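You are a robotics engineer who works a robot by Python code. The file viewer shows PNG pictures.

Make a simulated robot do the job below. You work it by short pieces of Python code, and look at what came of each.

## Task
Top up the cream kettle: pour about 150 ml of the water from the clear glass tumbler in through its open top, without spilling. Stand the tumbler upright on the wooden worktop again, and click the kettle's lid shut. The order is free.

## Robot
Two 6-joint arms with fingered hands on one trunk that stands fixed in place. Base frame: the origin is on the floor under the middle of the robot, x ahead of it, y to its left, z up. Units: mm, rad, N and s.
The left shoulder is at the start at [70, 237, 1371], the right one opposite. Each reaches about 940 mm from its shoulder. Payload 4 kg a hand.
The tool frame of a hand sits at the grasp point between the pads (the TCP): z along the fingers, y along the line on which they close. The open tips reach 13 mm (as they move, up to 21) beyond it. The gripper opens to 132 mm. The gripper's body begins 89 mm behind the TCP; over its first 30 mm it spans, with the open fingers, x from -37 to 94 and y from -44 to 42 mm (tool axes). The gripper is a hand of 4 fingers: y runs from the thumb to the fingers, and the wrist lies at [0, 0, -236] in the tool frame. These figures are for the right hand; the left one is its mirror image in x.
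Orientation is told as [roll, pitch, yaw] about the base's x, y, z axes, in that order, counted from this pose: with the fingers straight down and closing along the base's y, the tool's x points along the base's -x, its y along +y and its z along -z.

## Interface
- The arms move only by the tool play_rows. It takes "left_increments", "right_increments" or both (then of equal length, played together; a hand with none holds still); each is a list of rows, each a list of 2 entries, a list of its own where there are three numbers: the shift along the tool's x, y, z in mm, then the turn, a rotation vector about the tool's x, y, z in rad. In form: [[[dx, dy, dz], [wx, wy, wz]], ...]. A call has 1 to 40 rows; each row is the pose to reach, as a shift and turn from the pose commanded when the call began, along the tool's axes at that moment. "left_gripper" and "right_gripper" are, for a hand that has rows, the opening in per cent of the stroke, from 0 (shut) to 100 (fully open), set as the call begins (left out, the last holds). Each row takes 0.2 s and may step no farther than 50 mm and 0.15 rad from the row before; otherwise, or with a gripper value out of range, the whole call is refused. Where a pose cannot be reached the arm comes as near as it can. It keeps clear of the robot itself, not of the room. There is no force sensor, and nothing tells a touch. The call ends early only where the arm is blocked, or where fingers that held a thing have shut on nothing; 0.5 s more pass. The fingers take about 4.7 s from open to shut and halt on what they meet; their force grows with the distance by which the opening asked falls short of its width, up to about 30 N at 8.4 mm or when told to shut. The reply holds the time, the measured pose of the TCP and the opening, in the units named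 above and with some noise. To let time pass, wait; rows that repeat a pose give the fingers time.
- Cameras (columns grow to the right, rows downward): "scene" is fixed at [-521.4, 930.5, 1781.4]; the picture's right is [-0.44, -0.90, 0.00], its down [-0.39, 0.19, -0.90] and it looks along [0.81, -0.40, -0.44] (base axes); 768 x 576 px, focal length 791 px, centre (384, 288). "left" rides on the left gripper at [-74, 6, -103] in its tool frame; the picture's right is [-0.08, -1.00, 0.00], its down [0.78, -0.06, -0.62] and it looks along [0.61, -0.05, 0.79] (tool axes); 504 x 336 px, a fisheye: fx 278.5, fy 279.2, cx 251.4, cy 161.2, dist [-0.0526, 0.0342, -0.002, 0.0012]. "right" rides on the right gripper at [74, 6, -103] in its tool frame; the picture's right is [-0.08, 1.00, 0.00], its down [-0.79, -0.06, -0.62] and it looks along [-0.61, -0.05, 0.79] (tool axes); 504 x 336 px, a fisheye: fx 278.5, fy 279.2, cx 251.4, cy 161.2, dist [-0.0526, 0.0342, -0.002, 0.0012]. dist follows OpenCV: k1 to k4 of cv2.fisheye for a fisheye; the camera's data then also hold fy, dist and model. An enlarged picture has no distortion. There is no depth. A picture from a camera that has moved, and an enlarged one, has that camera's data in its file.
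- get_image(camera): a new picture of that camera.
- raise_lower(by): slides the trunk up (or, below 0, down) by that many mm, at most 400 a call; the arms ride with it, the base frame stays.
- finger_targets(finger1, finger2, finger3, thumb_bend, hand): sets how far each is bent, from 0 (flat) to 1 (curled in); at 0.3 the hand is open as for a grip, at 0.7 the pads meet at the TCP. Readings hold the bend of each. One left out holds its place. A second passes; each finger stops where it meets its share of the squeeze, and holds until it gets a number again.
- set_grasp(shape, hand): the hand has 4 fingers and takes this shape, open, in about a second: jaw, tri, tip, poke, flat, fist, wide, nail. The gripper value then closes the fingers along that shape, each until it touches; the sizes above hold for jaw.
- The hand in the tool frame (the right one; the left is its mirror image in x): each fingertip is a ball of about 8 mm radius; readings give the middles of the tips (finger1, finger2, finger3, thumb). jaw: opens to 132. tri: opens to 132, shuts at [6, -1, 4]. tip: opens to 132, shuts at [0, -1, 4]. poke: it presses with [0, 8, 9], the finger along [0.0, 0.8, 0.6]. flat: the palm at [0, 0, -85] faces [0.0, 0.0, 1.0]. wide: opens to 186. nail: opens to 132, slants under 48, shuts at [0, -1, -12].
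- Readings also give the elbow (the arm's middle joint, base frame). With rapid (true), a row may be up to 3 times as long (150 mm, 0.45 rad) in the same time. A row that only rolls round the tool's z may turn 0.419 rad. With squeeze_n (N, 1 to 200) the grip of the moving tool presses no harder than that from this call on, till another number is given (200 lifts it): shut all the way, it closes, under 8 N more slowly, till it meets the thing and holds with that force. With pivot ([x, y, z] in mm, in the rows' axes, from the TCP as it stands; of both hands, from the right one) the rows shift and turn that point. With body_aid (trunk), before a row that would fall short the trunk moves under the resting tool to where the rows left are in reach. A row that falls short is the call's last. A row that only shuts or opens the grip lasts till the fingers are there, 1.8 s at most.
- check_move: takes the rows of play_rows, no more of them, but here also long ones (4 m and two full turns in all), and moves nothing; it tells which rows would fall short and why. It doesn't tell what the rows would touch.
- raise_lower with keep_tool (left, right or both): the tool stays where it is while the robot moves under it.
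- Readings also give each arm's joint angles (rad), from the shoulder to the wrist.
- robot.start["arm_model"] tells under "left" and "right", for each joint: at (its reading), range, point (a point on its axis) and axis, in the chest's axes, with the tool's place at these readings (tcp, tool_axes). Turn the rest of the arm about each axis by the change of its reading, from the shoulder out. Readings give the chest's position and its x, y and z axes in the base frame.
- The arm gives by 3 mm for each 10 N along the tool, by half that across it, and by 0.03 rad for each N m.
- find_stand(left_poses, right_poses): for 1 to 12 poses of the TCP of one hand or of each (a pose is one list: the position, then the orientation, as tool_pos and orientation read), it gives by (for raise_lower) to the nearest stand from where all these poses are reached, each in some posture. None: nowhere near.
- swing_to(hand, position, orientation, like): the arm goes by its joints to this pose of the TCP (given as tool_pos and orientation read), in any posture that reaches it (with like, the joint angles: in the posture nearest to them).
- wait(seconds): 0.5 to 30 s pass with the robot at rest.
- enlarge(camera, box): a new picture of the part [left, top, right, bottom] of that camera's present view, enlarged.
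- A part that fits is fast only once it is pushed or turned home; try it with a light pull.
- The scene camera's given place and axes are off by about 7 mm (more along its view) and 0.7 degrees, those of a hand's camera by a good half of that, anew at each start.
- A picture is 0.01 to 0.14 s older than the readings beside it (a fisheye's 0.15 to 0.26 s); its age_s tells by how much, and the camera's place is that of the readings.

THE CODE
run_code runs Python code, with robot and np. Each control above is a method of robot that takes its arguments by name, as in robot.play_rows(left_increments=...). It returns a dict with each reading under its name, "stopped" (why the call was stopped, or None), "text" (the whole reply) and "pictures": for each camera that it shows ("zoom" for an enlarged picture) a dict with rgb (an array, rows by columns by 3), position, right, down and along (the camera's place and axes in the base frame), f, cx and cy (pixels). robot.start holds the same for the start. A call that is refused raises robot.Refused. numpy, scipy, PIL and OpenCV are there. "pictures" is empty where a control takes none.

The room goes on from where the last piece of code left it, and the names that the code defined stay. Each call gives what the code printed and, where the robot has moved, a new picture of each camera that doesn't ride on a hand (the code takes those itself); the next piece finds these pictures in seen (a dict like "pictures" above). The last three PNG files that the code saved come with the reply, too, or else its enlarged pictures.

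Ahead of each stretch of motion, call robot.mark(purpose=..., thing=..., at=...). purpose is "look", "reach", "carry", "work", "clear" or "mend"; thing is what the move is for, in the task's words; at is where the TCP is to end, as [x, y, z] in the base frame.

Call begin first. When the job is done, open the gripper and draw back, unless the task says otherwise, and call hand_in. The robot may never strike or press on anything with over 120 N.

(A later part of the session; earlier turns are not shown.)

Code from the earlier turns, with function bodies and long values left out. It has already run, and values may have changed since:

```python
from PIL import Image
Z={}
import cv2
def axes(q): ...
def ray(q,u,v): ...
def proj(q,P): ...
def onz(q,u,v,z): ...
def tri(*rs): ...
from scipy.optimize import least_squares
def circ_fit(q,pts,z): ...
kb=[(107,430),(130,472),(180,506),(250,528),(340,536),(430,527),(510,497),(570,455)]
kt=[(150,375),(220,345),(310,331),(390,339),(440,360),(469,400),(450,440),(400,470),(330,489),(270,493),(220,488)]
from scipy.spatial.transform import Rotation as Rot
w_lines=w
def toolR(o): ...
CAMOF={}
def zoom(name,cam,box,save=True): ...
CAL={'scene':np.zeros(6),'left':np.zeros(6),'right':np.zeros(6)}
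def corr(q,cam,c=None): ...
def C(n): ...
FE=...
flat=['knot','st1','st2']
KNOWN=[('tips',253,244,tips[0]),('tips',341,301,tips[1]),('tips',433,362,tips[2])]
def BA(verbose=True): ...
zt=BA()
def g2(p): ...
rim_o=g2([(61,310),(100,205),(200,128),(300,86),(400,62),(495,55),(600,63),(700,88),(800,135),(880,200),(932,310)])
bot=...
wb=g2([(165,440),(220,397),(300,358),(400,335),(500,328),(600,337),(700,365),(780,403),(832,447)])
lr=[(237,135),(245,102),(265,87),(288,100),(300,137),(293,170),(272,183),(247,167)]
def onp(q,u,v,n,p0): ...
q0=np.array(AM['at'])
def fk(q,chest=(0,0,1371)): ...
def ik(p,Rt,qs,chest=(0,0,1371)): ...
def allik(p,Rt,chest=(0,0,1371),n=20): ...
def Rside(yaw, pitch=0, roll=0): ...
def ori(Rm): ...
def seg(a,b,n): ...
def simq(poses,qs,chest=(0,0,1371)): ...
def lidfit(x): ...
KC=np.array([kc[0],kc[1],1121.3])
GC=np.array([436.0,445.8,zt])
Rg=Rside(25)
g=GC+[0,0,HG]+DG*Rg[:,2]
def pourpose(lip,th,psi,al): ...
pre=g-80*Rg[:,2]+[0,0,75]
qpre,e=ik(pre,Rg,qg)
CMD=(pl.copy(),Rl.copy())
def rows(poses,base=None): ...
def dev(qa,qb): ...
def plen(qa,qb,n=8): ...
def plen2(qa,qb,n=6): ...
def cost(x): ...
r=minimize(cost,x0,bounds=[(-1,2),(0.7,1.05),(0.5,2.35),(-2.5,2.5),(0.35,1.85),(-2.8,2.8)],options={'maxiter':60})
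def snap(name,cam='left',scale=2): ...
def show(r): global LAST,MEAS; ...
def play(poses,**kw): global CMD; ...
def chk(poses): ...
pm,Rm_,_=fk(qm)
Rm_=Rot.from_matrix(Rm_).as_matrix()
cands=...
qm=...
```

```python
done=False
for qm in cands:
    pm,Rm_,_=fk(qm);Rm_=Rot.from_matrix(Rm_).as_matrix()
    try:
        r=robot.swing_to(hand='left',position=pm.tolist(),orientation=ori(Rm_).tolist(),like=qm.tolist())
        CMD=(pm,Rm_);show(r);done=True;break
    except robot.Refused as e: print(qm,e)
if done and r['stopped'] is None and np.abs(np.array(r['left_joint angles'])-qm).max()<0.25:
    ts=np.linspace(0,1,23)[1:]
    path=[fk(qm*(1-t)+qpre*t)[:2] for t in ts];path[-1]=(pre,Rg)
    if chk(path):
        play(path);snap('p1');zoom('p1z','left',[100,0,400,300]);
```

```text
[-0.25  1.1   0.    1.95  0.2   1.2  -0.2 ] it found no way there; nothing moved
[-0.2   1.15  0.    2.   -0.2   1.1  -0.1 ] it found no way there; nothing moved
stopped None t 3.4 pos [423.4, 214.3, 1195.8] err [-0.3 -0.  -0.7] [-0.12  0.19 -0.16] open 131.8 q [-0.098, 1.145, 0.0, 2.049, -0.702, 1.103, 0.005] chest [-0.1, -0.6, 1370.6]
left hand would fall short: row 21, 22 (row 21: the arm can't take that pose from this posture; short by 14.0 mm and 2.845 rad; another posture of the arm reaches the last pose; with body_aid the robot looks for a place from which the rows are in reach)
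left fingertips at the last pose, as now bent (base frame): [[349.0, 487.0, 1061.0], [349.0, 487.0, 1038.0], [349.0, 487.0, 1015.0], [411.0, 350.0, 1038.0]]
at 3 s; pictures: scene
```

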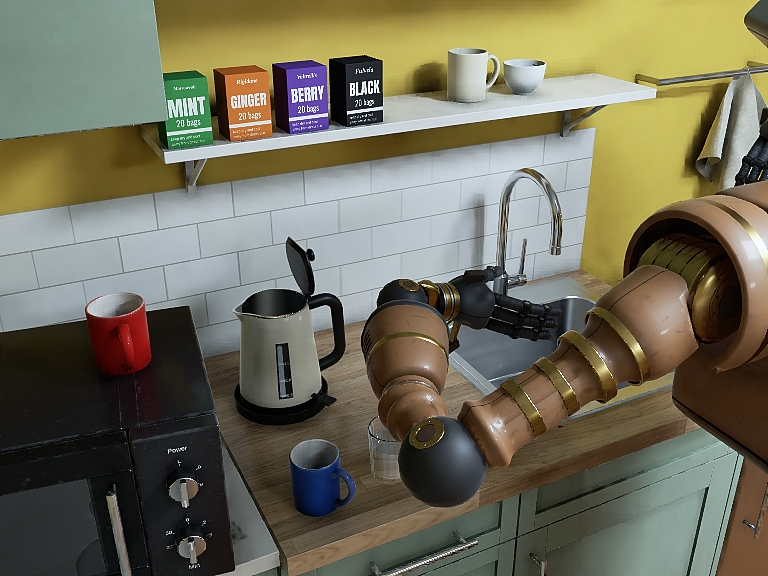

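```python
def rows(poses,base=None):
    p0,R0_=CMD if base is None else base;out=[];prev=np.zeros(3)
    for p,Rm in poses:
        w=Rot.from_matrix(R0_.T@Rm).as_rotvec();n=np.linalg.norm(w)
        if n>1e-6:
            w2=w*(n-2*np.pi)/n
            if np.linalg.norm(w2-prev)<np.linalg.norm(w-prev): w=w2
        prev=w;out.append([(R0_.T@(np.array(p)-p0)).round(2).tolist(),w.round(5).tolist()])
    return out
def steps(poses):
    pp=[CMD]+list(poses);rw=np.array([[[0,0,0],[0,0,0]]]+rows(poses))
    return np.array([np.linalg.norm(b[0]-a[0]) for a,b in zip(pp,pp[1:])]).round(0),np.linalg.norm(np.diff(rw[:,1],axis=0),axis=1).round(3)
qa=qm.copy();qc=np.array([-0.62,0.85,0,2.2,0.35,0.25,0.3])
bz=lambda t:(1-t)**2*qa+2*t*(1-t)*qc+t*t*qpre
for t in np.linspace(0,1,11):
    p,Rm,pts=fk(bz(t));print(bz(t)[4:].round(2),p.round(),Rm[:,2].round(2),Rm[:,1].round(2),'wrist',pts[5].round())
def resample(f,n,wrot=300,ease=0.2):
    T=np.linspace(0,1,201);F=[f(t) for t in T]
    d=[np.hypot(np.linalg.norm(b[0]-a[0]),wrot*Rot.from_matrix(b[1]@a[1].T).magnitude()) for a,b in zip(F,F[1:])]
    s=np.r_[0,np.cumsum(d)];s/=s[-1]
    u=(np.arange(n)+0.5)/n;v=np.minimum(1,np.minimum(u,1-u)/ease) if ease>0 else np.ones(n);v=np.sin(v*np.pi/2);c=np.cumsum(v)/v.sum()
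    return [f(t) for t in np.interp(c,s,T)]
path=resample(lambda t:fk(bz(t))[:2],29,ease=0.12);path[-1]=(pre,Rg)
print(steps(path));chk(path)
```

```text
[-0.7  1.1  0. ] [ 424.  214. 1196.] [ 0.07 -0.98 -0.2 ] [-0.98 -0.03 -0.21] wrist [ 407.  445. 1244.]
[-0.49  0.94  0.06] [ 429.  199. 1215.] [ 0.18 -0.98  0.05] [-0.98 -0.18  0.04] wrist [ 387.  431. 1203.]
[-0.27  0.82  0.11] [ 439.  201. 1225.] [ 0.32 -0.92  0.24] [-0.92 -0.23  0.33] wrist [ 364.  417. 1167.]
[-0.05  0.72  0.16] [ 448.  214. 1224.] [ 0.46 -0.8   0.37] [-0.78 -0.17  0.6 ] wrist [ 338.  404. 1137.]
[0.18 0.64 0.2 ] [ 454.  233. 1214.] [ 0.61 -0.67  0.43] [-0.6  -0.02  0.8 ] wrist [ 311.  390. 1112.]
[0.42 0.6  0.23] [ 456.  256. 1197.] [ 0.73 -0.52  0.45] [-0.41  0.2   0.89] wrist [ 284.  378. 1091.]
[0.65 0.58 0.27] [ 453.  282. 1175.] [ 0.83 -0.35  0.43] [-0.25  0.44  0.86] wrist [ 257.  365. 1074.]
[0.9  0.59 0.29] [ 445.  311. 1150.] [ 0.91 -0.18  0.38] [-0.17  0.67  0.72] wrist [ 231.  353. 1061.]
[1.15 0.63 0.31] [ 431.  344. 1121.] [0.96 0.01 0.3 ] [-0.17  0.85  0.5 ] wrist [ 206.  341. 1051.]
[1.4  0.7  0.33] [ 409.  381. 1084.] [0.96 0.22 0.17] [-0.26  0.94  0.24] wrist [ 182.  329. 1043.]
[1.66 0.79 0.34] [ 375.  417. 1038.] [ 0.91  0.42 -0.  ] [-0.42  0.91  0.  ] wrist [ 161.  318. 1038.]
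(array([ 3.,  7.,  8.,  7.,  6.,  5.,  5.,  6.,  7.,  8.,  9., 10., 11.,
       12., 12., 13., 14., 15., 16., 17., 18., 19., 20., 21., 22., 23.,
       21., 15.,  5.]), array([0.031, 0.088, 0.128, 0.142, 0.143, 0.144, 0.144, 0.143, 0.143,
       0.142, 0.142, 0.141, 0.141, 0.14 , 0.14 , 0.139, 0.139, 0.139,
       0.139, 0.139, 0.14 , 0.141, 0.143, 0.145, 0.148, 0.152, 0.141,
       0.1  , 0.036]))
every row is in reach
left fingertips at the last pose, as now bent (base frame): [[349.0, 487.0, 1061.0], [349.0, 487.0, 1038.0], [349.0, 487.0, 1015.0], [411.0, 350.0, 1038.0]]
at 3 s; pictures: scene
```

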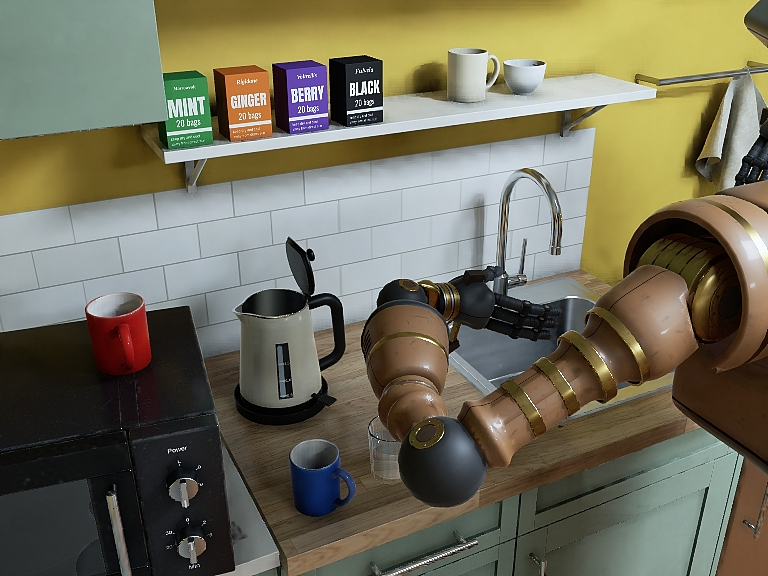

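```python
path=resample(lambda t:fk(bz(t))[:2],31,ease=0.12);path[-1]=(pre,Rg)
print(steps(path)[1].max())
robot.mark(purpose='reach',thing='clear glass tumbler',at=[float(x) for x in g.round()])
play(path);snap('p1');zoom('p1z','left',[100,0,400,300]);
```

```text
0.142
stopped None t 9.8 pos [374.7, 418.6, 1038.4] err [-0.6  1.1  0.4] [0.16 0.02 0.1 ] open 131.8 q [-0.878, 0.52, 0.0, 2.262, 1.66, 0.801, 0.339] chest [-0.4, -0.8, 1370.6]
at 10 s; pictures: scene, p1.png, p1z.png
```

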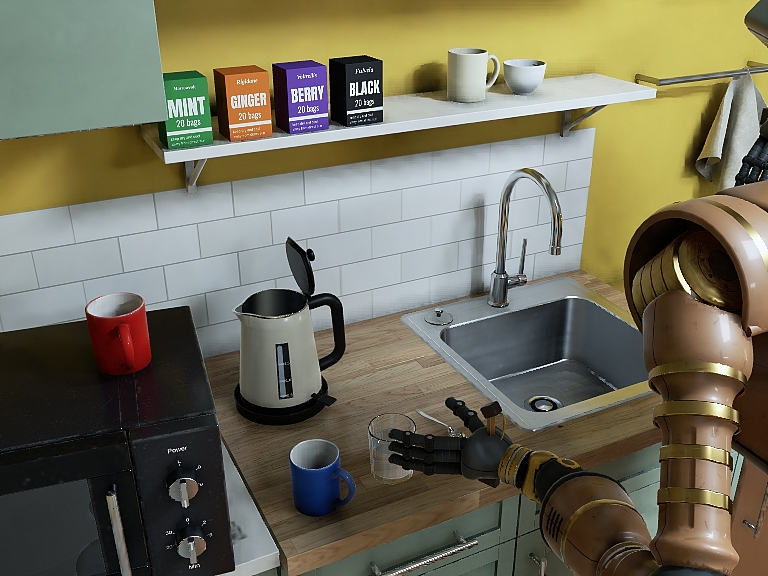

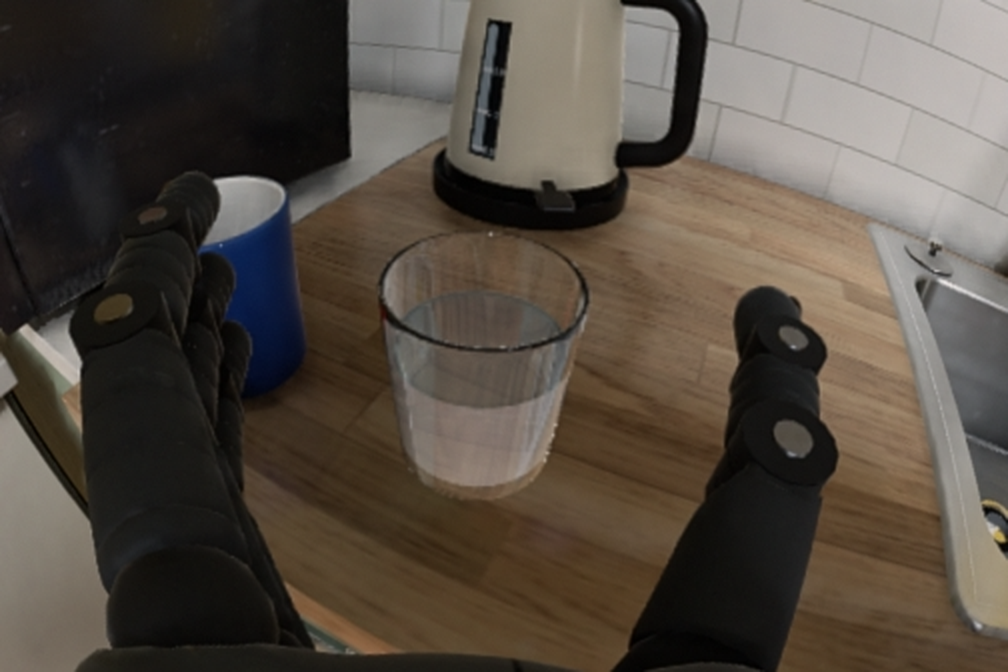

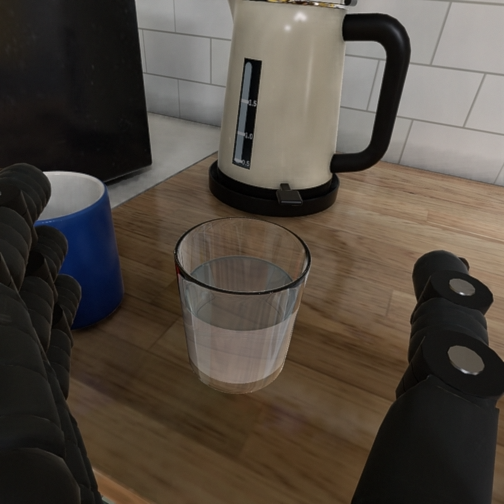

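```python
def circle(c,r,Rm=np.eye(3),n=72):
    t=np.linspace(0,2*np.pi,n,endpoint=False);return np.array(c)+np.c_[r*np.cos(t),r*np.sin(t),0*t]@Rm.T
def overlay(name,sets,scale=2,out=None):
    q=C(name);im=np.array(Image.fromarray(q['rgb']).resize((q['rgb'].shape[1]*scale,q['rgb'].shape[0]*scale),Image.LANCZOS))
    cols=[(255,0,0),(0,255,0),(0,200,255),(255,255,0),(255,0,255)]
    for i,P in enumerate(sets):
        for u,v in proj(q,P):
            if abs(u)<5000 and abs(v)<5000: cv2.circle(im,(int(u*scale),int(v*scale)),1,cols[i%5],-1)
    Image.fromarray(im).save((out or name+'_o')+'.png')
zoom('p1g','left',[165,105,320,260],save=False)
overlay('p1g',[circle(GC+[0,0,90],39.8,n=36),circle(GC,35.3,n=36),circle(GC+[0,0,62],36,n=36),circle(GC+[0,0,11.7],35.4,n=36)])
zoom('p1k','left',[150,0,420,125],save=False)
overlay('p1k',[circle(KC,60.5),circle([730.2,535.8,zt],91.4)])
zoom('h2','scene',[360,385,520,505],save=False)
tp=MEAS[0]+np.array(LAST['left_fingertips'])@MEAS[1].T
overlay('h2',[circle(t,8,axes(Z['h2']).T,16) for t in tp],scale=1)
```

```text
at 10 s; pictures: p1g_o.png, p1k_o.png, h2_o.png
```

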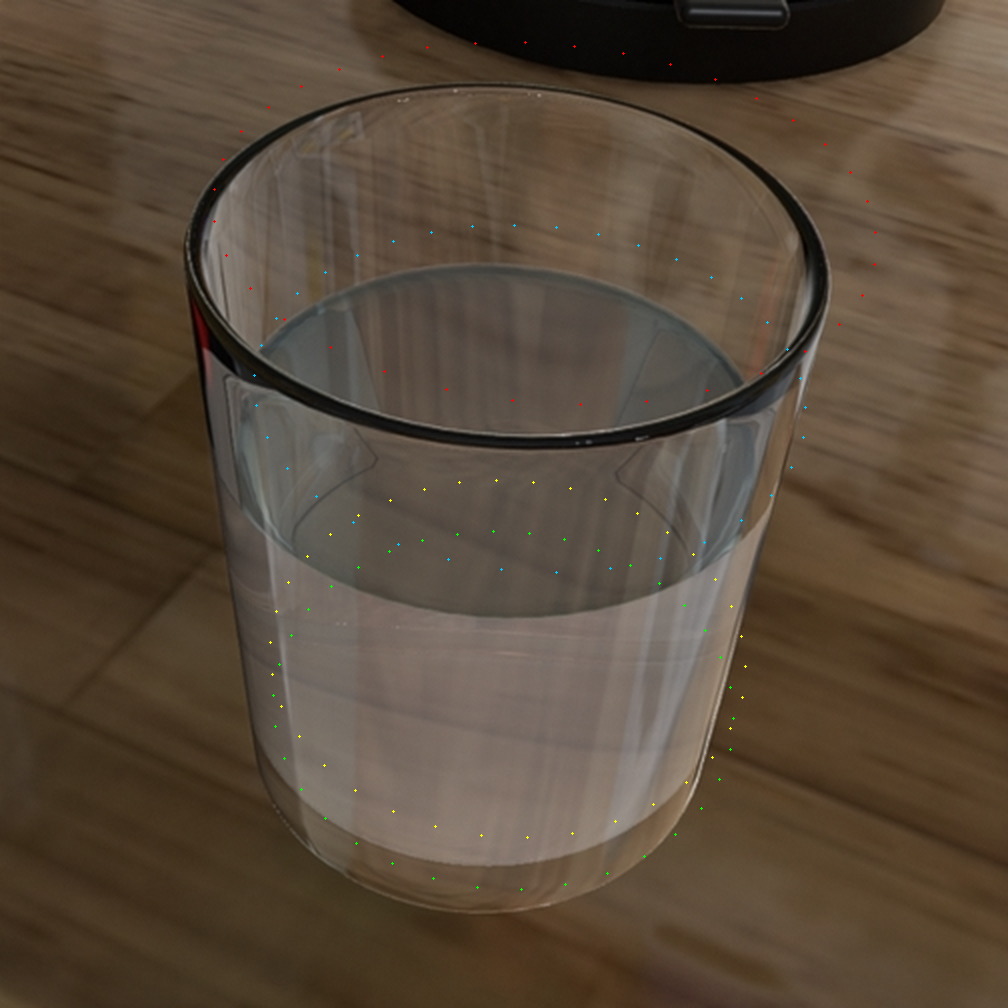

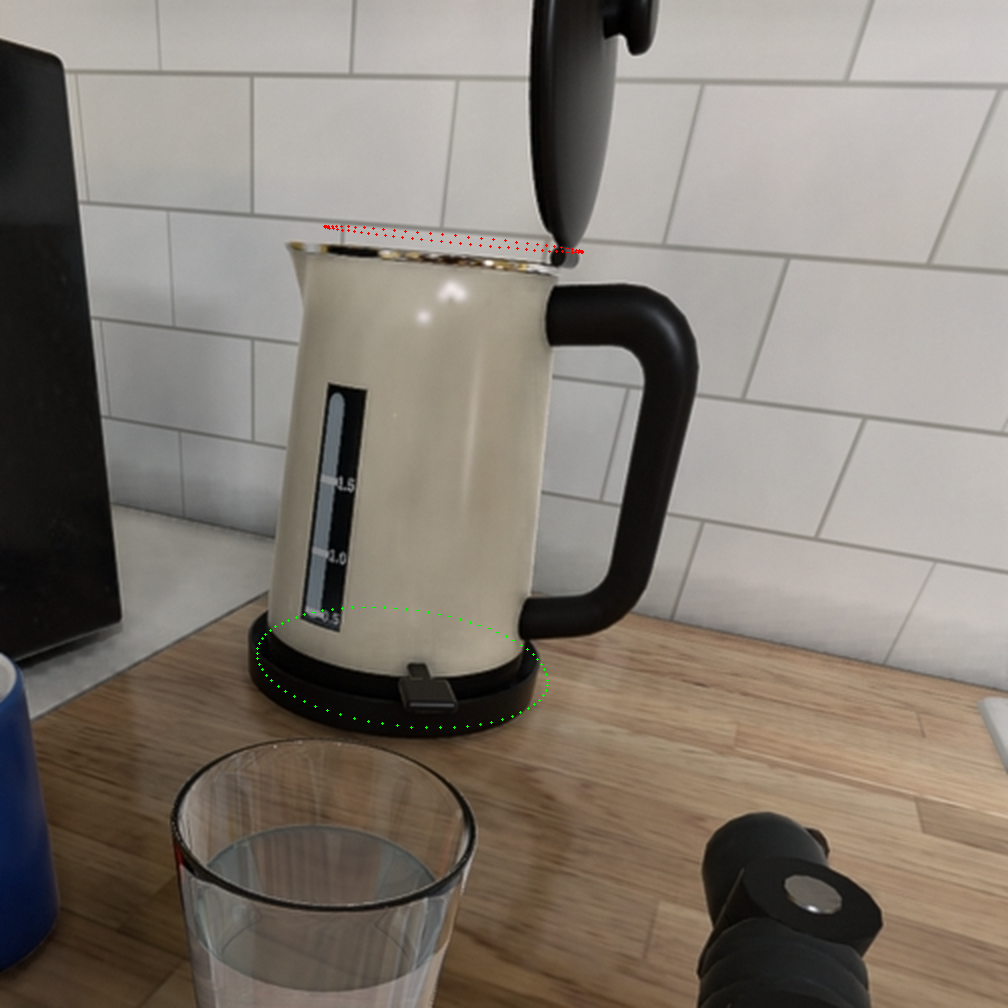

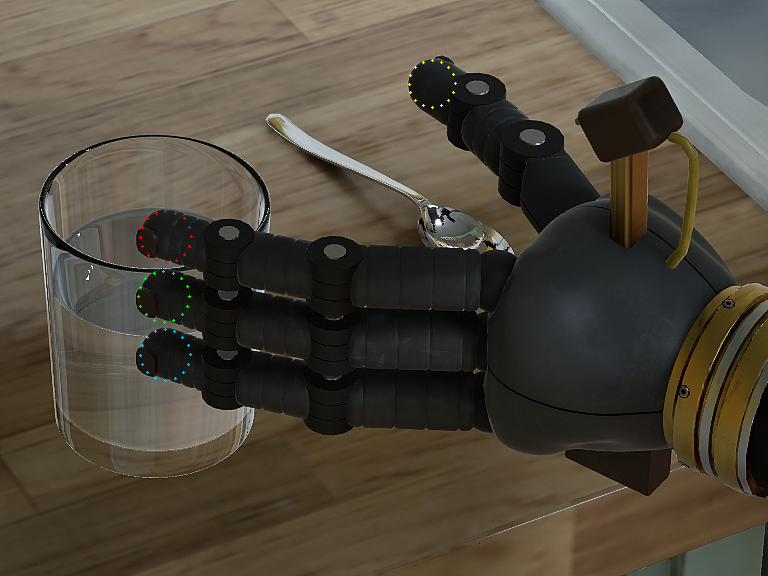

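```python
KNOWN+=[('h2',165,237,tp[0]),('h2',164,297,tp[1]),('h2',165,355,tp[2]),('h2',434,84,tp[3])]
def h(n,u,v): return (n,u/2,v/2)
FE.update({'g1':[('kbot',323,102),h('p1k',329,383)],'g2':[('kbot',389,94),h('p1k',367,388)],'g3':[('kbot',341,397),h('p1k',303,622)],'g4':[('kbot',418,387),h('p1k',338,632)],
'spout':[('ktop',64,453),h('p1k',286,245)],
'd1':[('h2',229,233),h('p1',150,215)],'d2':[('h2',336,251),h('p1',113,308)],'d3':[('h2',478,88),h('p1',793,337),h('p1k',812,894)],'d4':[('h2',533,137),h('p1',793,438)],
'plug':[('sink',125,154),h('p1',935,245)]})
hh=lambda L:[(u/2,v/2) for u,v in L]
CIR={'rim':[('glass',rim_o),('p1g',hh([(185,250),(215,175),(300,117),(400,88),(500,81),(600,91),(700,126),(790,194),(831,280)])),('l5',lr)],
'bot':[('glass',bot),('p1g',hh([(275,808),(320,860),(400,900),(490,913),(570,902),(640,866),(690,808)]))],
'wat':[('glass',wb),('p1g',hh([(270,340),(330,296),(400,272),(490,263),(580,277),(660,311),(730,368)]))],
'kb':[('kbot',kb),('p1k',hh([(252,682),(290,713),(350,731),(420,737),(480,730),(525,708)]))]}
def BA2():
    names=list(FE)
    P0=[tri(*[ray(C(n),u,v) for n,u,v in FE[k]])[0] for k in names]
    x0=np.r_[CAL['scene'],CAL['left'],CAL['right'],912,436,446,90,39.8,35.3,62,36,730,536,91,np.ravel(P0)]
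    used=set([o[0] for k in names for o in FE[k]]+[o[0] for o in KNOWN]+[o[0] for k in CIR for o in CIR[k]])
    def f(x):
        c={'scene':x[:6],'left':x[6:12],'right':x[12:18]};P=x[29:].reshape(-1,3);r=[]
        Q={n:corr(Z[n],CAMOF[n],c[CAMOF[n]]) for n in used}
        for k,p in zip(names,P):
            for n,u,v in FE[k]:
                o,d=ray(Q[n],u,v); e=p-o; r+=list((e-d*(e@d))/(2.0 if 'corner' in k else 1.0))
            if k in flat: r.append((p[2]-x[18])/0.3)
        for n,u,v,p in KNOWN:
            o,d=ray(Q[n],u,v); e=p-o; r+=list((e-d*(e@d))/1.2)
        for k,(cx,cy,hz,rr) in {'rim':(x[19],x[20],x[21],x[22]),'bot':(x[19],x[20],0,x[23]),'wat':(x[19],x[20],x[24],x[25]),'kb':(x[26],x[27],0,x[28])}.items():
            for n,pts in CIR[k]:
                for u,v in pts:
                    p=onz(Q[n],u,v,x[18]+hz);r.append((np.hypot(p[0]-cx,p[1]-cy)-rr)/(2.5 if n=='l5' or k=='kb' else 1.0))
        r+=list(x[:3]/5)+list((x[3:6]-w_lines)/np.radians([0.07,0.07,0.25]))
        for a in (6,12): r+=list(x[a:a+3]/3)+list(x[a+3:a+6]/np.radians(0.35))
        return np.array(r)
    s=least_squares(f,x0,x_scale='jac',max_nfev=8);x=s.x
    CAL['scene'],CAL['left'],CAL['right']=x[:6],x[6:12],x[12:18]
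    for k in CAL: print(k,CAL[k][:3],np.degrees(CAL[k][3:]))
    print(x[18:29],'cost',s.cost)
    for i,k in enumerate(names): print(k,*tri(*[ray(C(n),u,v) for n,u,v in FE[k]]))
    return x
X=BA2();zt=X[18];GC=np.array([X[19],X[20],zt])
overlay('p1g',[circle(GC+[0,0,X[21]],X[22],n=36),circle(GC,X[23],n=36),circle(GC+[0,0,X[24]],X[25],n=36),circle(GC+[0,0,11.7],35.4,n=36)])
```

```text
scene [ 2.866 -0.45  -1.943] [ 0.038 -0.186  0.036]
left [ 8.18  -1.492 -0.913] [ 0.56   0.266 -0.52 ]
right [-0.81  -1.02   5.159] [-0.157 -0.398 -0.692]
[908.836 440.513 444.25   91.266  39.538  35.235  62.673  35.548 732.272
 539.613  89.114] cost 34.72606502010913
knot [418.009 108.792 908.673] [0.7, 0.5, 1.0]
sp1 [583.549 320.718 908.573] [0.6, 0.3, 0.5]
sp2 [445.907 295.73  919.457] [1.5, 1.1, 0.5]
st1 [374.35  407.22  907.319] [0.6, 0.6]
st2 [411.83  408.374 906.286] [0.8, 0.8]
drain [680.413 -67.85  740.637] [1.1, 0.5, 1.2]
red [ 867.521 -123.024  962.083] [0.0, 0.0]
corner [429.357 169.584 907.929] [2.2, 1.0, 1.6]
corner2 [ 430.662 -307.868  912.453] [1.7, 1.7]
g1 [ 669.956  562.85  1069.096] [0.4, 0.4]
g2 [ 664.65   541.205 1069.768] [0.1, 0.1]
g3 [661.763 566.398 956.753] [0.5, 0.5]
g4 [652.955 541.284 959.324] [0.0, 0.0]
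spout [ 731.409  620.796 1119.683] [1.5, 1.5]
d1 [ 332.506  473.312 1067.956] [0.2, 0.2]
d2 [ 308.742  448.618 1068.721] [0.2, 0.2]
d3 [ 392.407  345.948 1047.378] [0.8, 0.5, 0.3]
d4 [ 359.116  345.125 1047.448] [0.3, 0.3]
plug [868.414 108.932 939.732] [0.1, 0.1]
at 10 s; pictures: p1g_o.png
```

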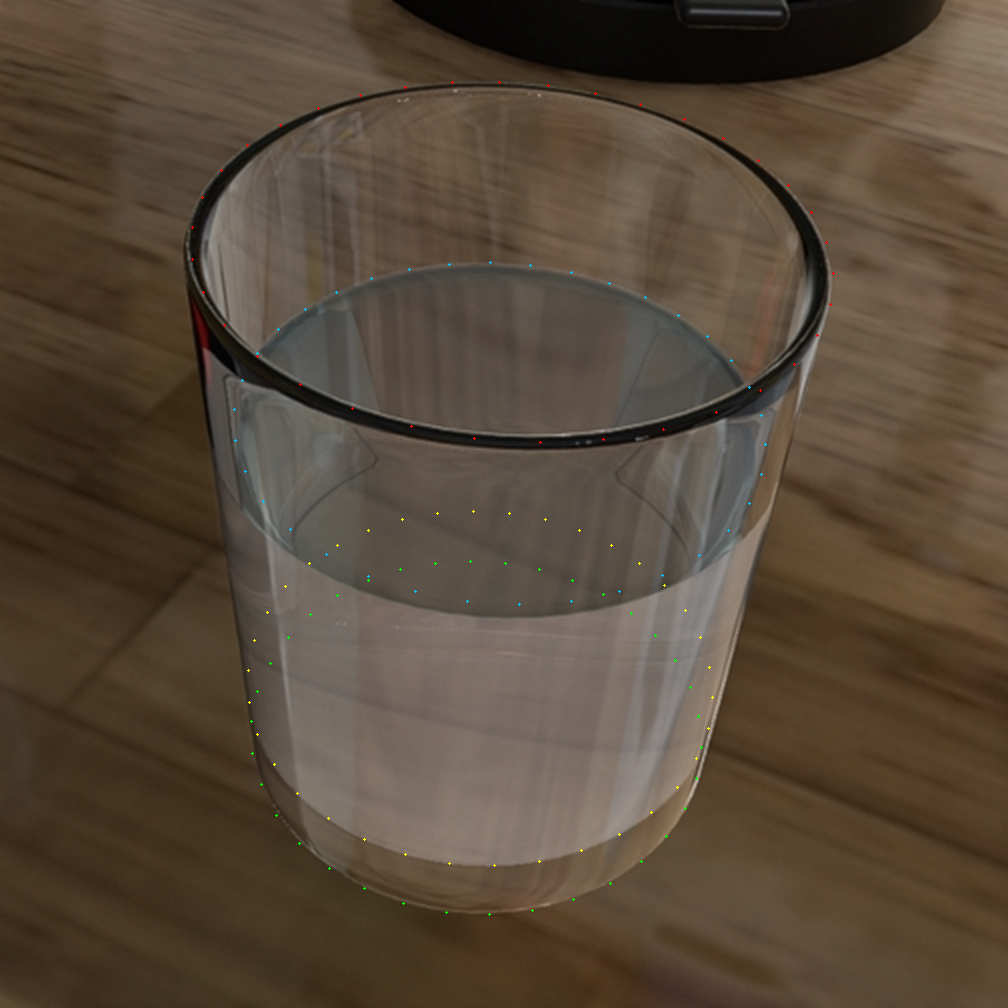

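```python
zoom('h3','scene',[440,390,568,486+10])
H2=C('h2')
for y in (20,0,-20):
    print(y,[((onp(H2,u,v,MEAS[1][:,1],MEAS[0]+y*MEAS[1][:,1])-MEAS[0])@MEAS[1]).round() for u,v in ((566,455),(648,496),(670,475),(630,120))])
```

```text
20 [array([  38.,   20., -112.]), array([  39.,   20., -142.]), array([  27.,   20., -149.]), array([ -94.,   20., -127.])]
0 [array([  57.,   -0., -101.]), array([  57.,   -0., -131.]), array([  45.,   -0., -138.]), array([ -78.,   -0., -115.])]
-20 [array([ 76., -20., -89.]), array([  76.,  -20., -120.]), array([  64.,  -20., -128.]), array([ -63.,  -20., -104.])]
at 10 s; pictures: h3.png
```

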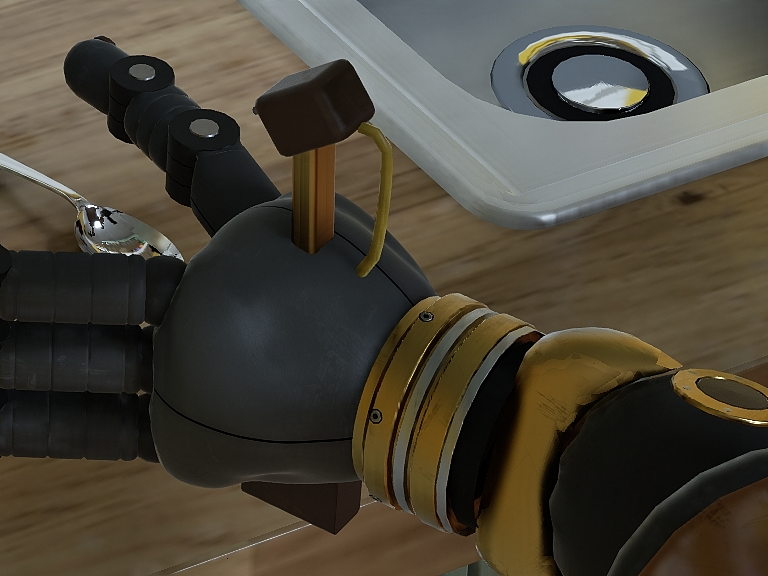

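```python
HG=54;DG=13
GC=np.array([440.0,444.5,909.0]);zt=909.0
g=GC+[0,0,HG]+DG*Rg[:,2]
c1=pre+[0,0,-60]+10*Rg[:,2]
path=resample(lambda t:((1-t)**2*pre+2*t*(1-t)*c1+t*t*g,Rg),9,ease=0.35)
print(g,steps(path))
if chk(path):
    robot.mark(purpose='reach',thing='clear glass tumbler',at=[float(x) for x in g.round()])
    play(path,left_gripper=78);snap('p2');zoom('p2s','scene',[320,385,512,529])
```

```text
[451.782 449.994 963.   ] (array([ 4., 12., 17., 18., 18., 18., 17., 12.,  4.]), array([0., 0., 0., 0., 0., 0., 0., 0., 0.]))
every row is in reach
left fingertips at the last pose, as now bent (base frame): [[425.0, 519.0, 986.0], [425.0, 519.0, 963.0], [425.0, 519.0, 940.0], [488.0, 383.0, 963.0]]
stopped None t 12.1 pos [452.2, 450.5, 962.8] err [ 0.4  0.5 -0.2] [0.22 0.01 0.1 ] open 101.7 q [-0.579, 0.424, 0.0, 1.911, 1.553, 0.632, 0.457] chest [-0.4, -0.7, 1370.6]
at 12 s; pictures: scene, p2.png, p2s.png
```

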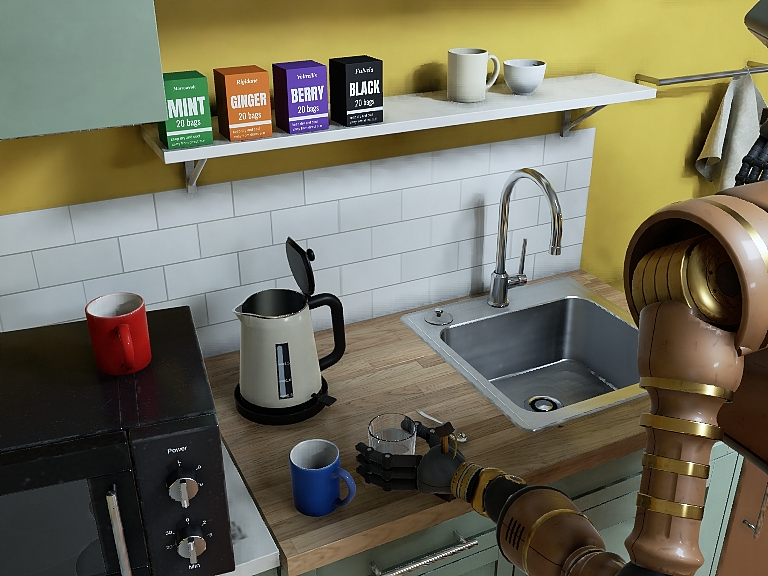

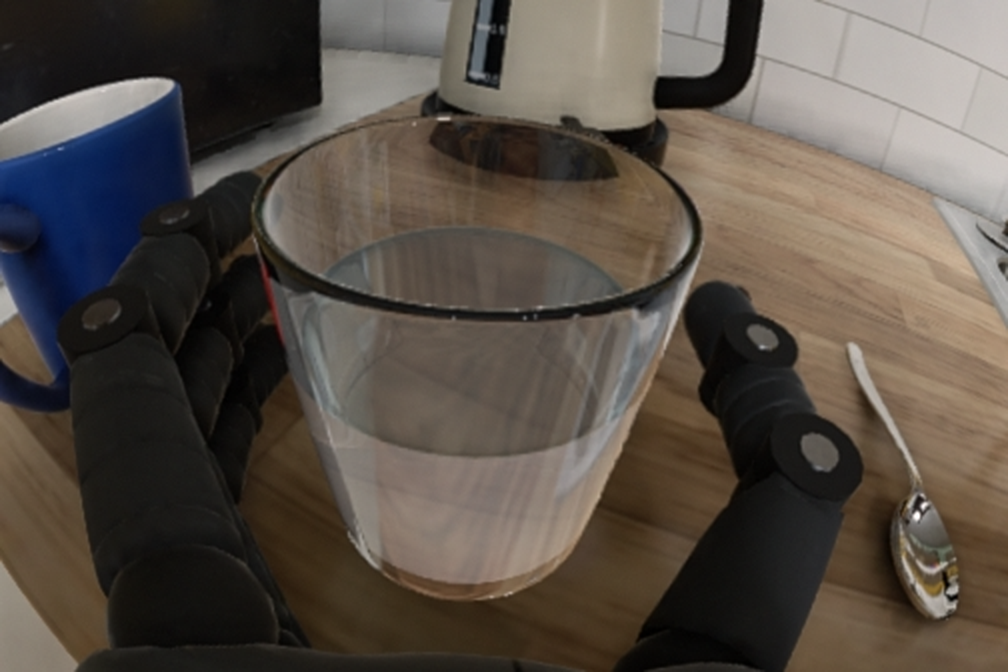

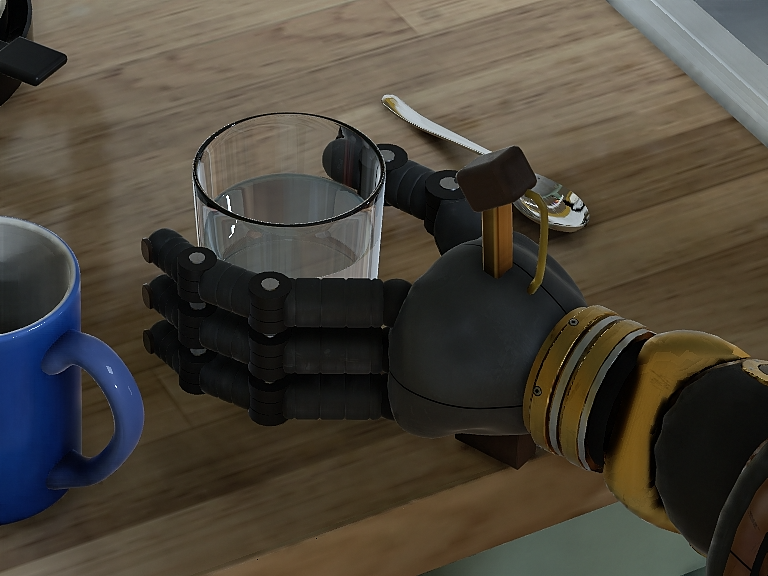

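```python
zoom('p2g','left',[110,45,370,305],save=False)
overlay('p2g',[circle(GC+[0,0,X[21]],X[22],n=36),circle(GC,X[23],n=36),circle(GC+[0,0,X[24]],X[25],n=36)])
r=play([(g,Rg)],left_gripper=0,squeeze_n=20)
print(r['left_fingertips'],r['left_bend'])
zoom('p3g','left',[110,45,370,305],save=False)
overlay('p3g',[circle(GC+[0,0,X[21]],X[22],n=36),circle(GC,X[23],n=36),circle(GC+[0,0,X[24]],X[25],n=36)])
zoom('p3s','scene',[320,385,512,529]);
```

```text
stopped None t 14.7 pos [452.2, 450.3, 963.6] err [0.4 0.3 0.6] [0.32 0.07 0.15] open 60.4 q [-0.578, 0.424, 0.0, 1.909, 1.553, 0.632, 0.456] chest [-0.1, -0.8, 1370.6]
[[-22.9, 41.2, 4.9], [-0.1, 40.2, 4.8], [23.3, 37.3, 5.2], [-0.2, -38.2, 3.1]] [0.5, 0.51, 0.52, 0.52]
at 15 s; pictures: scene, p2g_o.png, p3g_o.png, p3s.png
```

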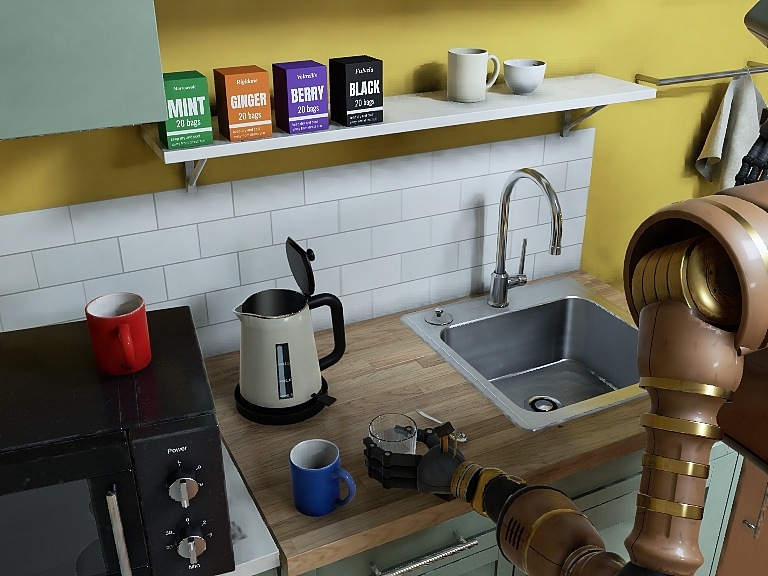

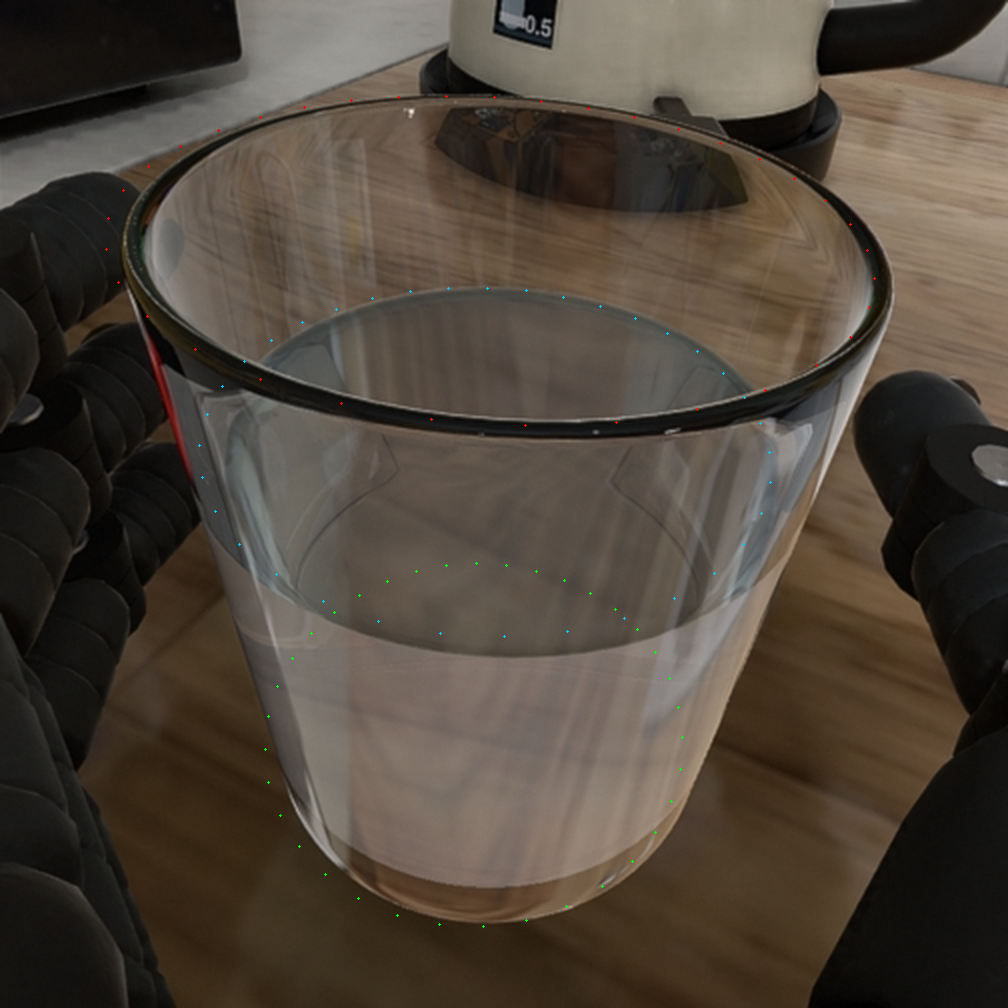

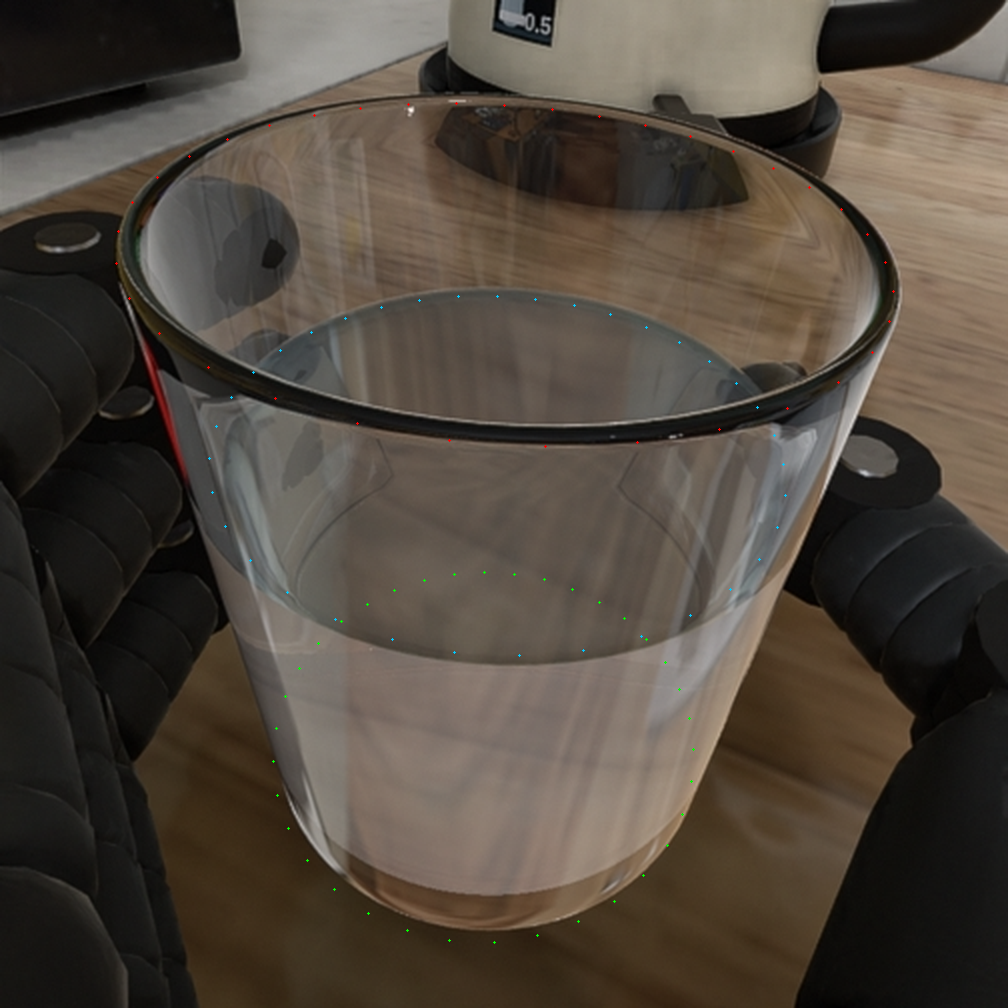

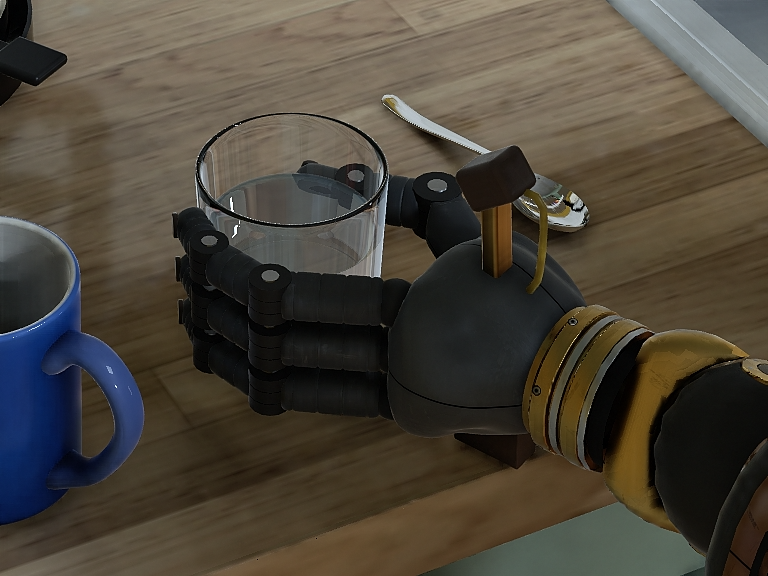

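```python
K=C('ktop');PK=C('p1k')
for zk in (1114,1117,1120):
    c_,e=circ_fit(K,kt,zk);uv=proj(PK,circle([c_[0],c_[1],zk],c_[2]))*2;print(zk,c_,uv[uv[:,0].argmax()],uv[uv[:,0].argmin()])
print('mw corner',tri(ray(C('mw'),357,67),ray(PK,31,29)))
print('hinge near end',tri(ray(K,475,378),ray(PK,557/2,260/2)))
def vol(th,hb=11.5,H=90.5,rb=33.4,rt=37.5,level=None):
    zz=np.linspace(hb,H,400);rr=rb+(rt-rb)*(zz-hb)/(H-hb)
    if level is not None: return np.trapezoid(np.pi*rr**2*(zz<level),zz)/1000
    t=np.radians(th);x0=np.clip((rt-(H-zz)/np.tan(t))/rr,-1,1)
    return np.trapezoid(rr**2*(np.arccos(x0)-x0*np.sqrt(1-x0**2)),zz)/1000
print('V0',vol(0,level=62.3),[(t,round(float(vol(t)))) for t in (30,35,38,40,45,50,55,60,63,66,68,70,72,74,76,80)])
```

```text
1114 [741.052 535.675  61.013] [575.133 286.499] [325.379 260.319]
1117 [735.374 537.452  60.738] [569.879 277.979] [317.732 251.605]
1120 [729.695 539.23   60.463] [564.52  269.215] [309.856 242.457]
mw corner (array([ 674.583,  704.739, 1176.193]), [1.2, 1.2])
hinge near end (array([ 717.44 ,  477.96 , 1123.136]), [0.8, 0.8])
V0 192.4002702874207 [(30, 221), (35, 202), (38, 190), (40, 182), (45, 159), (50, 132), (55, 105), (60, 80), (63, 67), (66, 54), (68, 47), (70, 39), (72, 33), (74, 26), (76, 20), (80, 10)]
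at 15 s; pictures: none, as the robot has not moved
```

```python
KC=np.array([730.5,539.5,1119.3]);DG=15;GH=90.5
def hand_spheres():
    S=[]
    for x,sg in ((-23,1),(0,1),(23,1),(0,-1)):
        J=np.array([[x,29*sg,-90],[x,54*sg,-43],[x,50*sg,-13],[x,40*sg,5]],float)
        for a,b in zip(J,J[1:]):
            for t in np.linspace(0,1,4): S.append(('thumb' if sg<0 else 'finger',a*(1-t)+b*t,11))
    S+=[('palm',np.array([0,0,-118.]),46),('cam',np.array([-80,3,-113.]),20),('box',np.array([28,0,-127.]),27),('wrist',np.array([0,0,-175.]),38),('wrist',np.array([0,0,-236.]),50)]
    for hz in np.linspace(0,GH,7):
        rr=35.3+4.4*hz/GH
        for a in np.linspace(0,2*np.pi,24,endpoint=False): S.append(('glass',np.array([HG-hz,rr*np.cos(a),-DG+rr*np.sin(a)]),0))
    return S
HS=hand_spheres();HN=np.array([s[0] for s in HS]);HP=np.array([s[1] for s in HS]);HR=np.array([s[2] for s in HS])
from scipy.spatial import cKDTree
ket=[circle([KC[0],KC[1],z],60.5+(1119.3-z)*0.11) for z in np.arange(1119.3,930,-8)]+[circle(KC,r) for r in (20,35,50)]+[np.array([KC+[w*(81-s)/25,s,0] for s in range(56,82,3) for w in (-22,-11,0,11,22)])]
lidp=np.array([[KC[0]+r*np.cos(a),478+0.14*(60+r*np.sin(a))+o,1125+60+r*np.sin(a)] for r in range(0,61,6) for a in np.linspace(0,6.28,60) for o in (-6,7 if r>55 else 12) if r*np.sin(a)<46])
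mw=np.array([[345+330*t+0.135*w,750-45*t+w,z] for t in np.linspace(0,1,50) for w,z in [(0,z) for z in range(930,1181,10)]+[(w,1180) for w in range(0,100,10)]])
OB={'kettle':cKDTree(np.vstack(ket)),'lid':cKDTree(lidp),'mw':cKDTree(mw),'mug':cKDTree(np.vstack([circle([427,588,z],41) for z in range(910,1011,10)]+[circle([368,560,z],14) for z in range(930,1000,10)]))}
def clear(poses,Qs=None):
    best={k:(1e9,) for k in OB}
    for i,(p,Rm) in enumerate(poses):
        P=p+HP@Rm.T;Rr=HR;Nn=HN
        if Qs is not None:
            pts=fk(Qs[i])[2];P=np.vstack([P,np.linspace(pts[5],pts[3],8)[1:]]);Rr=np.r_[HR,[65]*7];Nn=np.r_[HN,['forearm']*7]
        for k,T in OB.items():
            d=T.query(P)[0]-Rr;j=d.argmin()
            if d[j]<best[k][0]: best[k]=(round(float(d[j]),1),str(Nn[j]),i)
    return best
def pourpose(lip,th,psi,al):
    ax=np.array([np.cos(np.radians(al)),np.sin(np.radians(al)),0]);pd=np.array([ax[1],-ax[0],0])
    T=Rot.from_rotvec(ax*np.radians(th)).as_matrix();R0_=Rside(psi)
    off=-39.7*pd-np.array([0,0,GH-HG])+DG*R0_[:,2]
    return np.array(lip)+T@off,T@R0_
qnow=np.array(LAST['left_joint angles'])
TH=[10,20,30,38,45,52,60,66,70,73];HH=[106,100,92,83,75,66,56,48,45,44]
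for psis in ([30]*10,[30,30,29,28,27,25,23,21,20,20]):
  q=np.array([0.2,0.65,0,1.5,2.5,0.5,-0.5])
  for th,hh_,psi in zip(TH,HH,psis):
    P=pourpose(KC+[-6,20,hh_],th,psi,0);q,e=ik(*P,q)
    print(th,psi,P[0].round(),q[4:].round(2),round(e,3),clear([P],[q]))
```

```text
10 30 [ 737.  612. 1198.] [ 2.53  0.47 -0.56] 0.0 {'kettle': (18.5, 'glass', 0), 'lid': (23.1, 'palm', 0), 'mw': (47.7, 'finger', 0), 'mug': (94.2, 'forearm', 0)}
20 30 [ 737.  616. 1201.] [ 2.26  0.39 -0.45] 0.0 {'kettle': (17.0, 'glass', 0), 'lid': (28.9, 'palm', 0), 'mw': (42.7, 'finger', 0), 'mug': (83.5, 'forearm', 0)}
30 30 [ 737.  619. 1203.] [ 1.89  0.33 -0.24] 0.0 {'kettle': (15.9, 'glass', 0), 'lid': (35.3, 'palm', 0), 'mw': (42.2, 'finger', 0), 'mug': (69.8, 'forearm', 0)}
38 30 [ 737.  619. 1203.] [1.51 0.31 0.01] 0.0 {'kettle': (14.8, 'glass', 0), 'lid': (33.2, 'cam', 0), 'mw': (43.2, 'finger', 0), 'mug': (57.8, 'forearm', 0)}
45 30 [ 737.  619. 1202.] [1.18 0.33 0.23] 0.0 {'kettle': (12.5, 'palm', 0), 'lid': (27.7, 'cam', 0), 'mw': (43.6, 'glass', 0), 'mug': (48.1, 'forearm', 0)}
52 30 [ 737.  617. 1200.] [0.89 0.37 0.41] 0.0 {'kettle': (9.3, 'palm', 0), 'lid': (23.3, 'cam', 0), 'mw': (42.2, 'glass', 0), 'mug': (38.6, 'forearm', 0)}
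60 30 [ 737.  615. 1198.] [0.63 0.43 0.54] 0.0 {'kettle': (6.9, 'palm', 0), 'lid': (20.8, 'cam', 0), 'mw': (42.9, 'glass', 0), 'mug': (29.4, 'forearm', 0)}
66 30 [ 737.  612. 1196.] [0.47 0.49 0.6 ] 0.0 {'kettle': (2.0, 'thumb', 0), 'lid': (20.5, 'cam', 0), 'mw': (43.9, 'glass', 0), 'mug': (22.7, 'forearm', 0)}
70 30 [ 737.  610. 1196.] [0.38 0.53 0.62] 0.0 {'kettle': (0.6, 'thumb', 0), 'lid': (21.0, 'cam', 0), 'mw': (45.6, 'glass', 0), 'mug': (20.2, 'forearm', 0)}
73 30 [ 737.  608. 1198.] [0.33 0.55 0.63] 0.0 {'kettle': (1.2, 'thumb', 0), 'lid': (21.3, 'cam', 0), 'mw': (47.4, 'glass', 0), 'mug': (19.6, 'forearm', 0)}
10 30 [ 737.  612. 1198.] [ 2.53  0.47 -0.56] 0.0 {'kettle': (18.5, 'glass', 0), 'lid': (23.1, 'palm', 0), 'mw': (47.7, 'finger', 0), 'mug': (94.2, 'forearm', 0)}
20 30 [ 737.  616. 1201.] [ 2.26  0.39 -0.45] 0.0 {'kettle': (17.0, 'glass', 0), 'lid': (28.9, 'palm', 0), 'mw': (42.7, 'finger', 0), 'mug': (83.5, 'forearm', 0)}
30 29 [ 738.  618. 1203.] [ 1.91  0.31 -0.25] 0.0 {'kettle': (15.9, 'glass', 0), 'lid': (36.8, 'palm', 0), 'mw': (42.0, 'finger', 0), 'mug': (70.2, 'forearm', 0)}
38 28 [ 738.  619. 1202.] [1.54 0.28 0.  ] 0.0 {'kettle': (15.0, 'glass', 0), 'lid': (36.4, 'cam', 0), 'mw': (42.7, 'finger', 0), 'mug': (59.5, 'forearm', 0)}
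45 27 [ 738.  618. 1201.] [1.19 0.27 0.24] 0.0 {'kettle': (16.5, 'glass', 0), 'lid': (32.3, 'cam', 0), 'mw': (43.5, 'glass', 0), 'mug': (51.8, 'forearm', 0)}
52 25 [ 738.  617. 1199.] [0.86 0.27 0.48] 0.0 {'kettle': (16.0, 'thumb', 0), 'lid': (30.2, 'cam', 0), 'mw': (42.6, 'glass', 0), 'mug': (47.0, 'forearm', 0)}
60 23 [ 738.  614. 1197.] [0.55 0.3  0.67] 0.0 {'kettle': (10.0, 'thumb', 0), 'lid': (28.4, 'cam', 0), 'mw': (42.5, 'glass', 0), 'mug': (44.0, 'forearm', 0)}
66 21 [ 739.  611. 1194.] [0.34 0.31 0.78] 0.0 {'kettle': (3.6, 'thumb', 0), 'lid': (28.4, 'cam', 0), 'mw': (44.2, 'glass', 0), 'mug': (43.4, 'forearm', 0)}
70 20 [ 739.  609. 1194.] [0.24 0.32 0.83] 0.0 {'kettle': (2.2, 'thumb', 0), 'lid': (28.1, 'cam', 0), 'mw': (45.5, 'glass', 0), 'mug': (44.9, 'forearm', 0)}
73 20 [ 739.  608. 1195.] [0.19 0.34 0.82] 0.0 {'kettle': (2.7, 'thumb', 0), 'lid': (27.6, 'cam', 0), 'mw': (47.3, 'glass', 0), 'mug': (45.1, 'forearm', 0)}
at 15 s; pictures: none, as the robot has not moved
```

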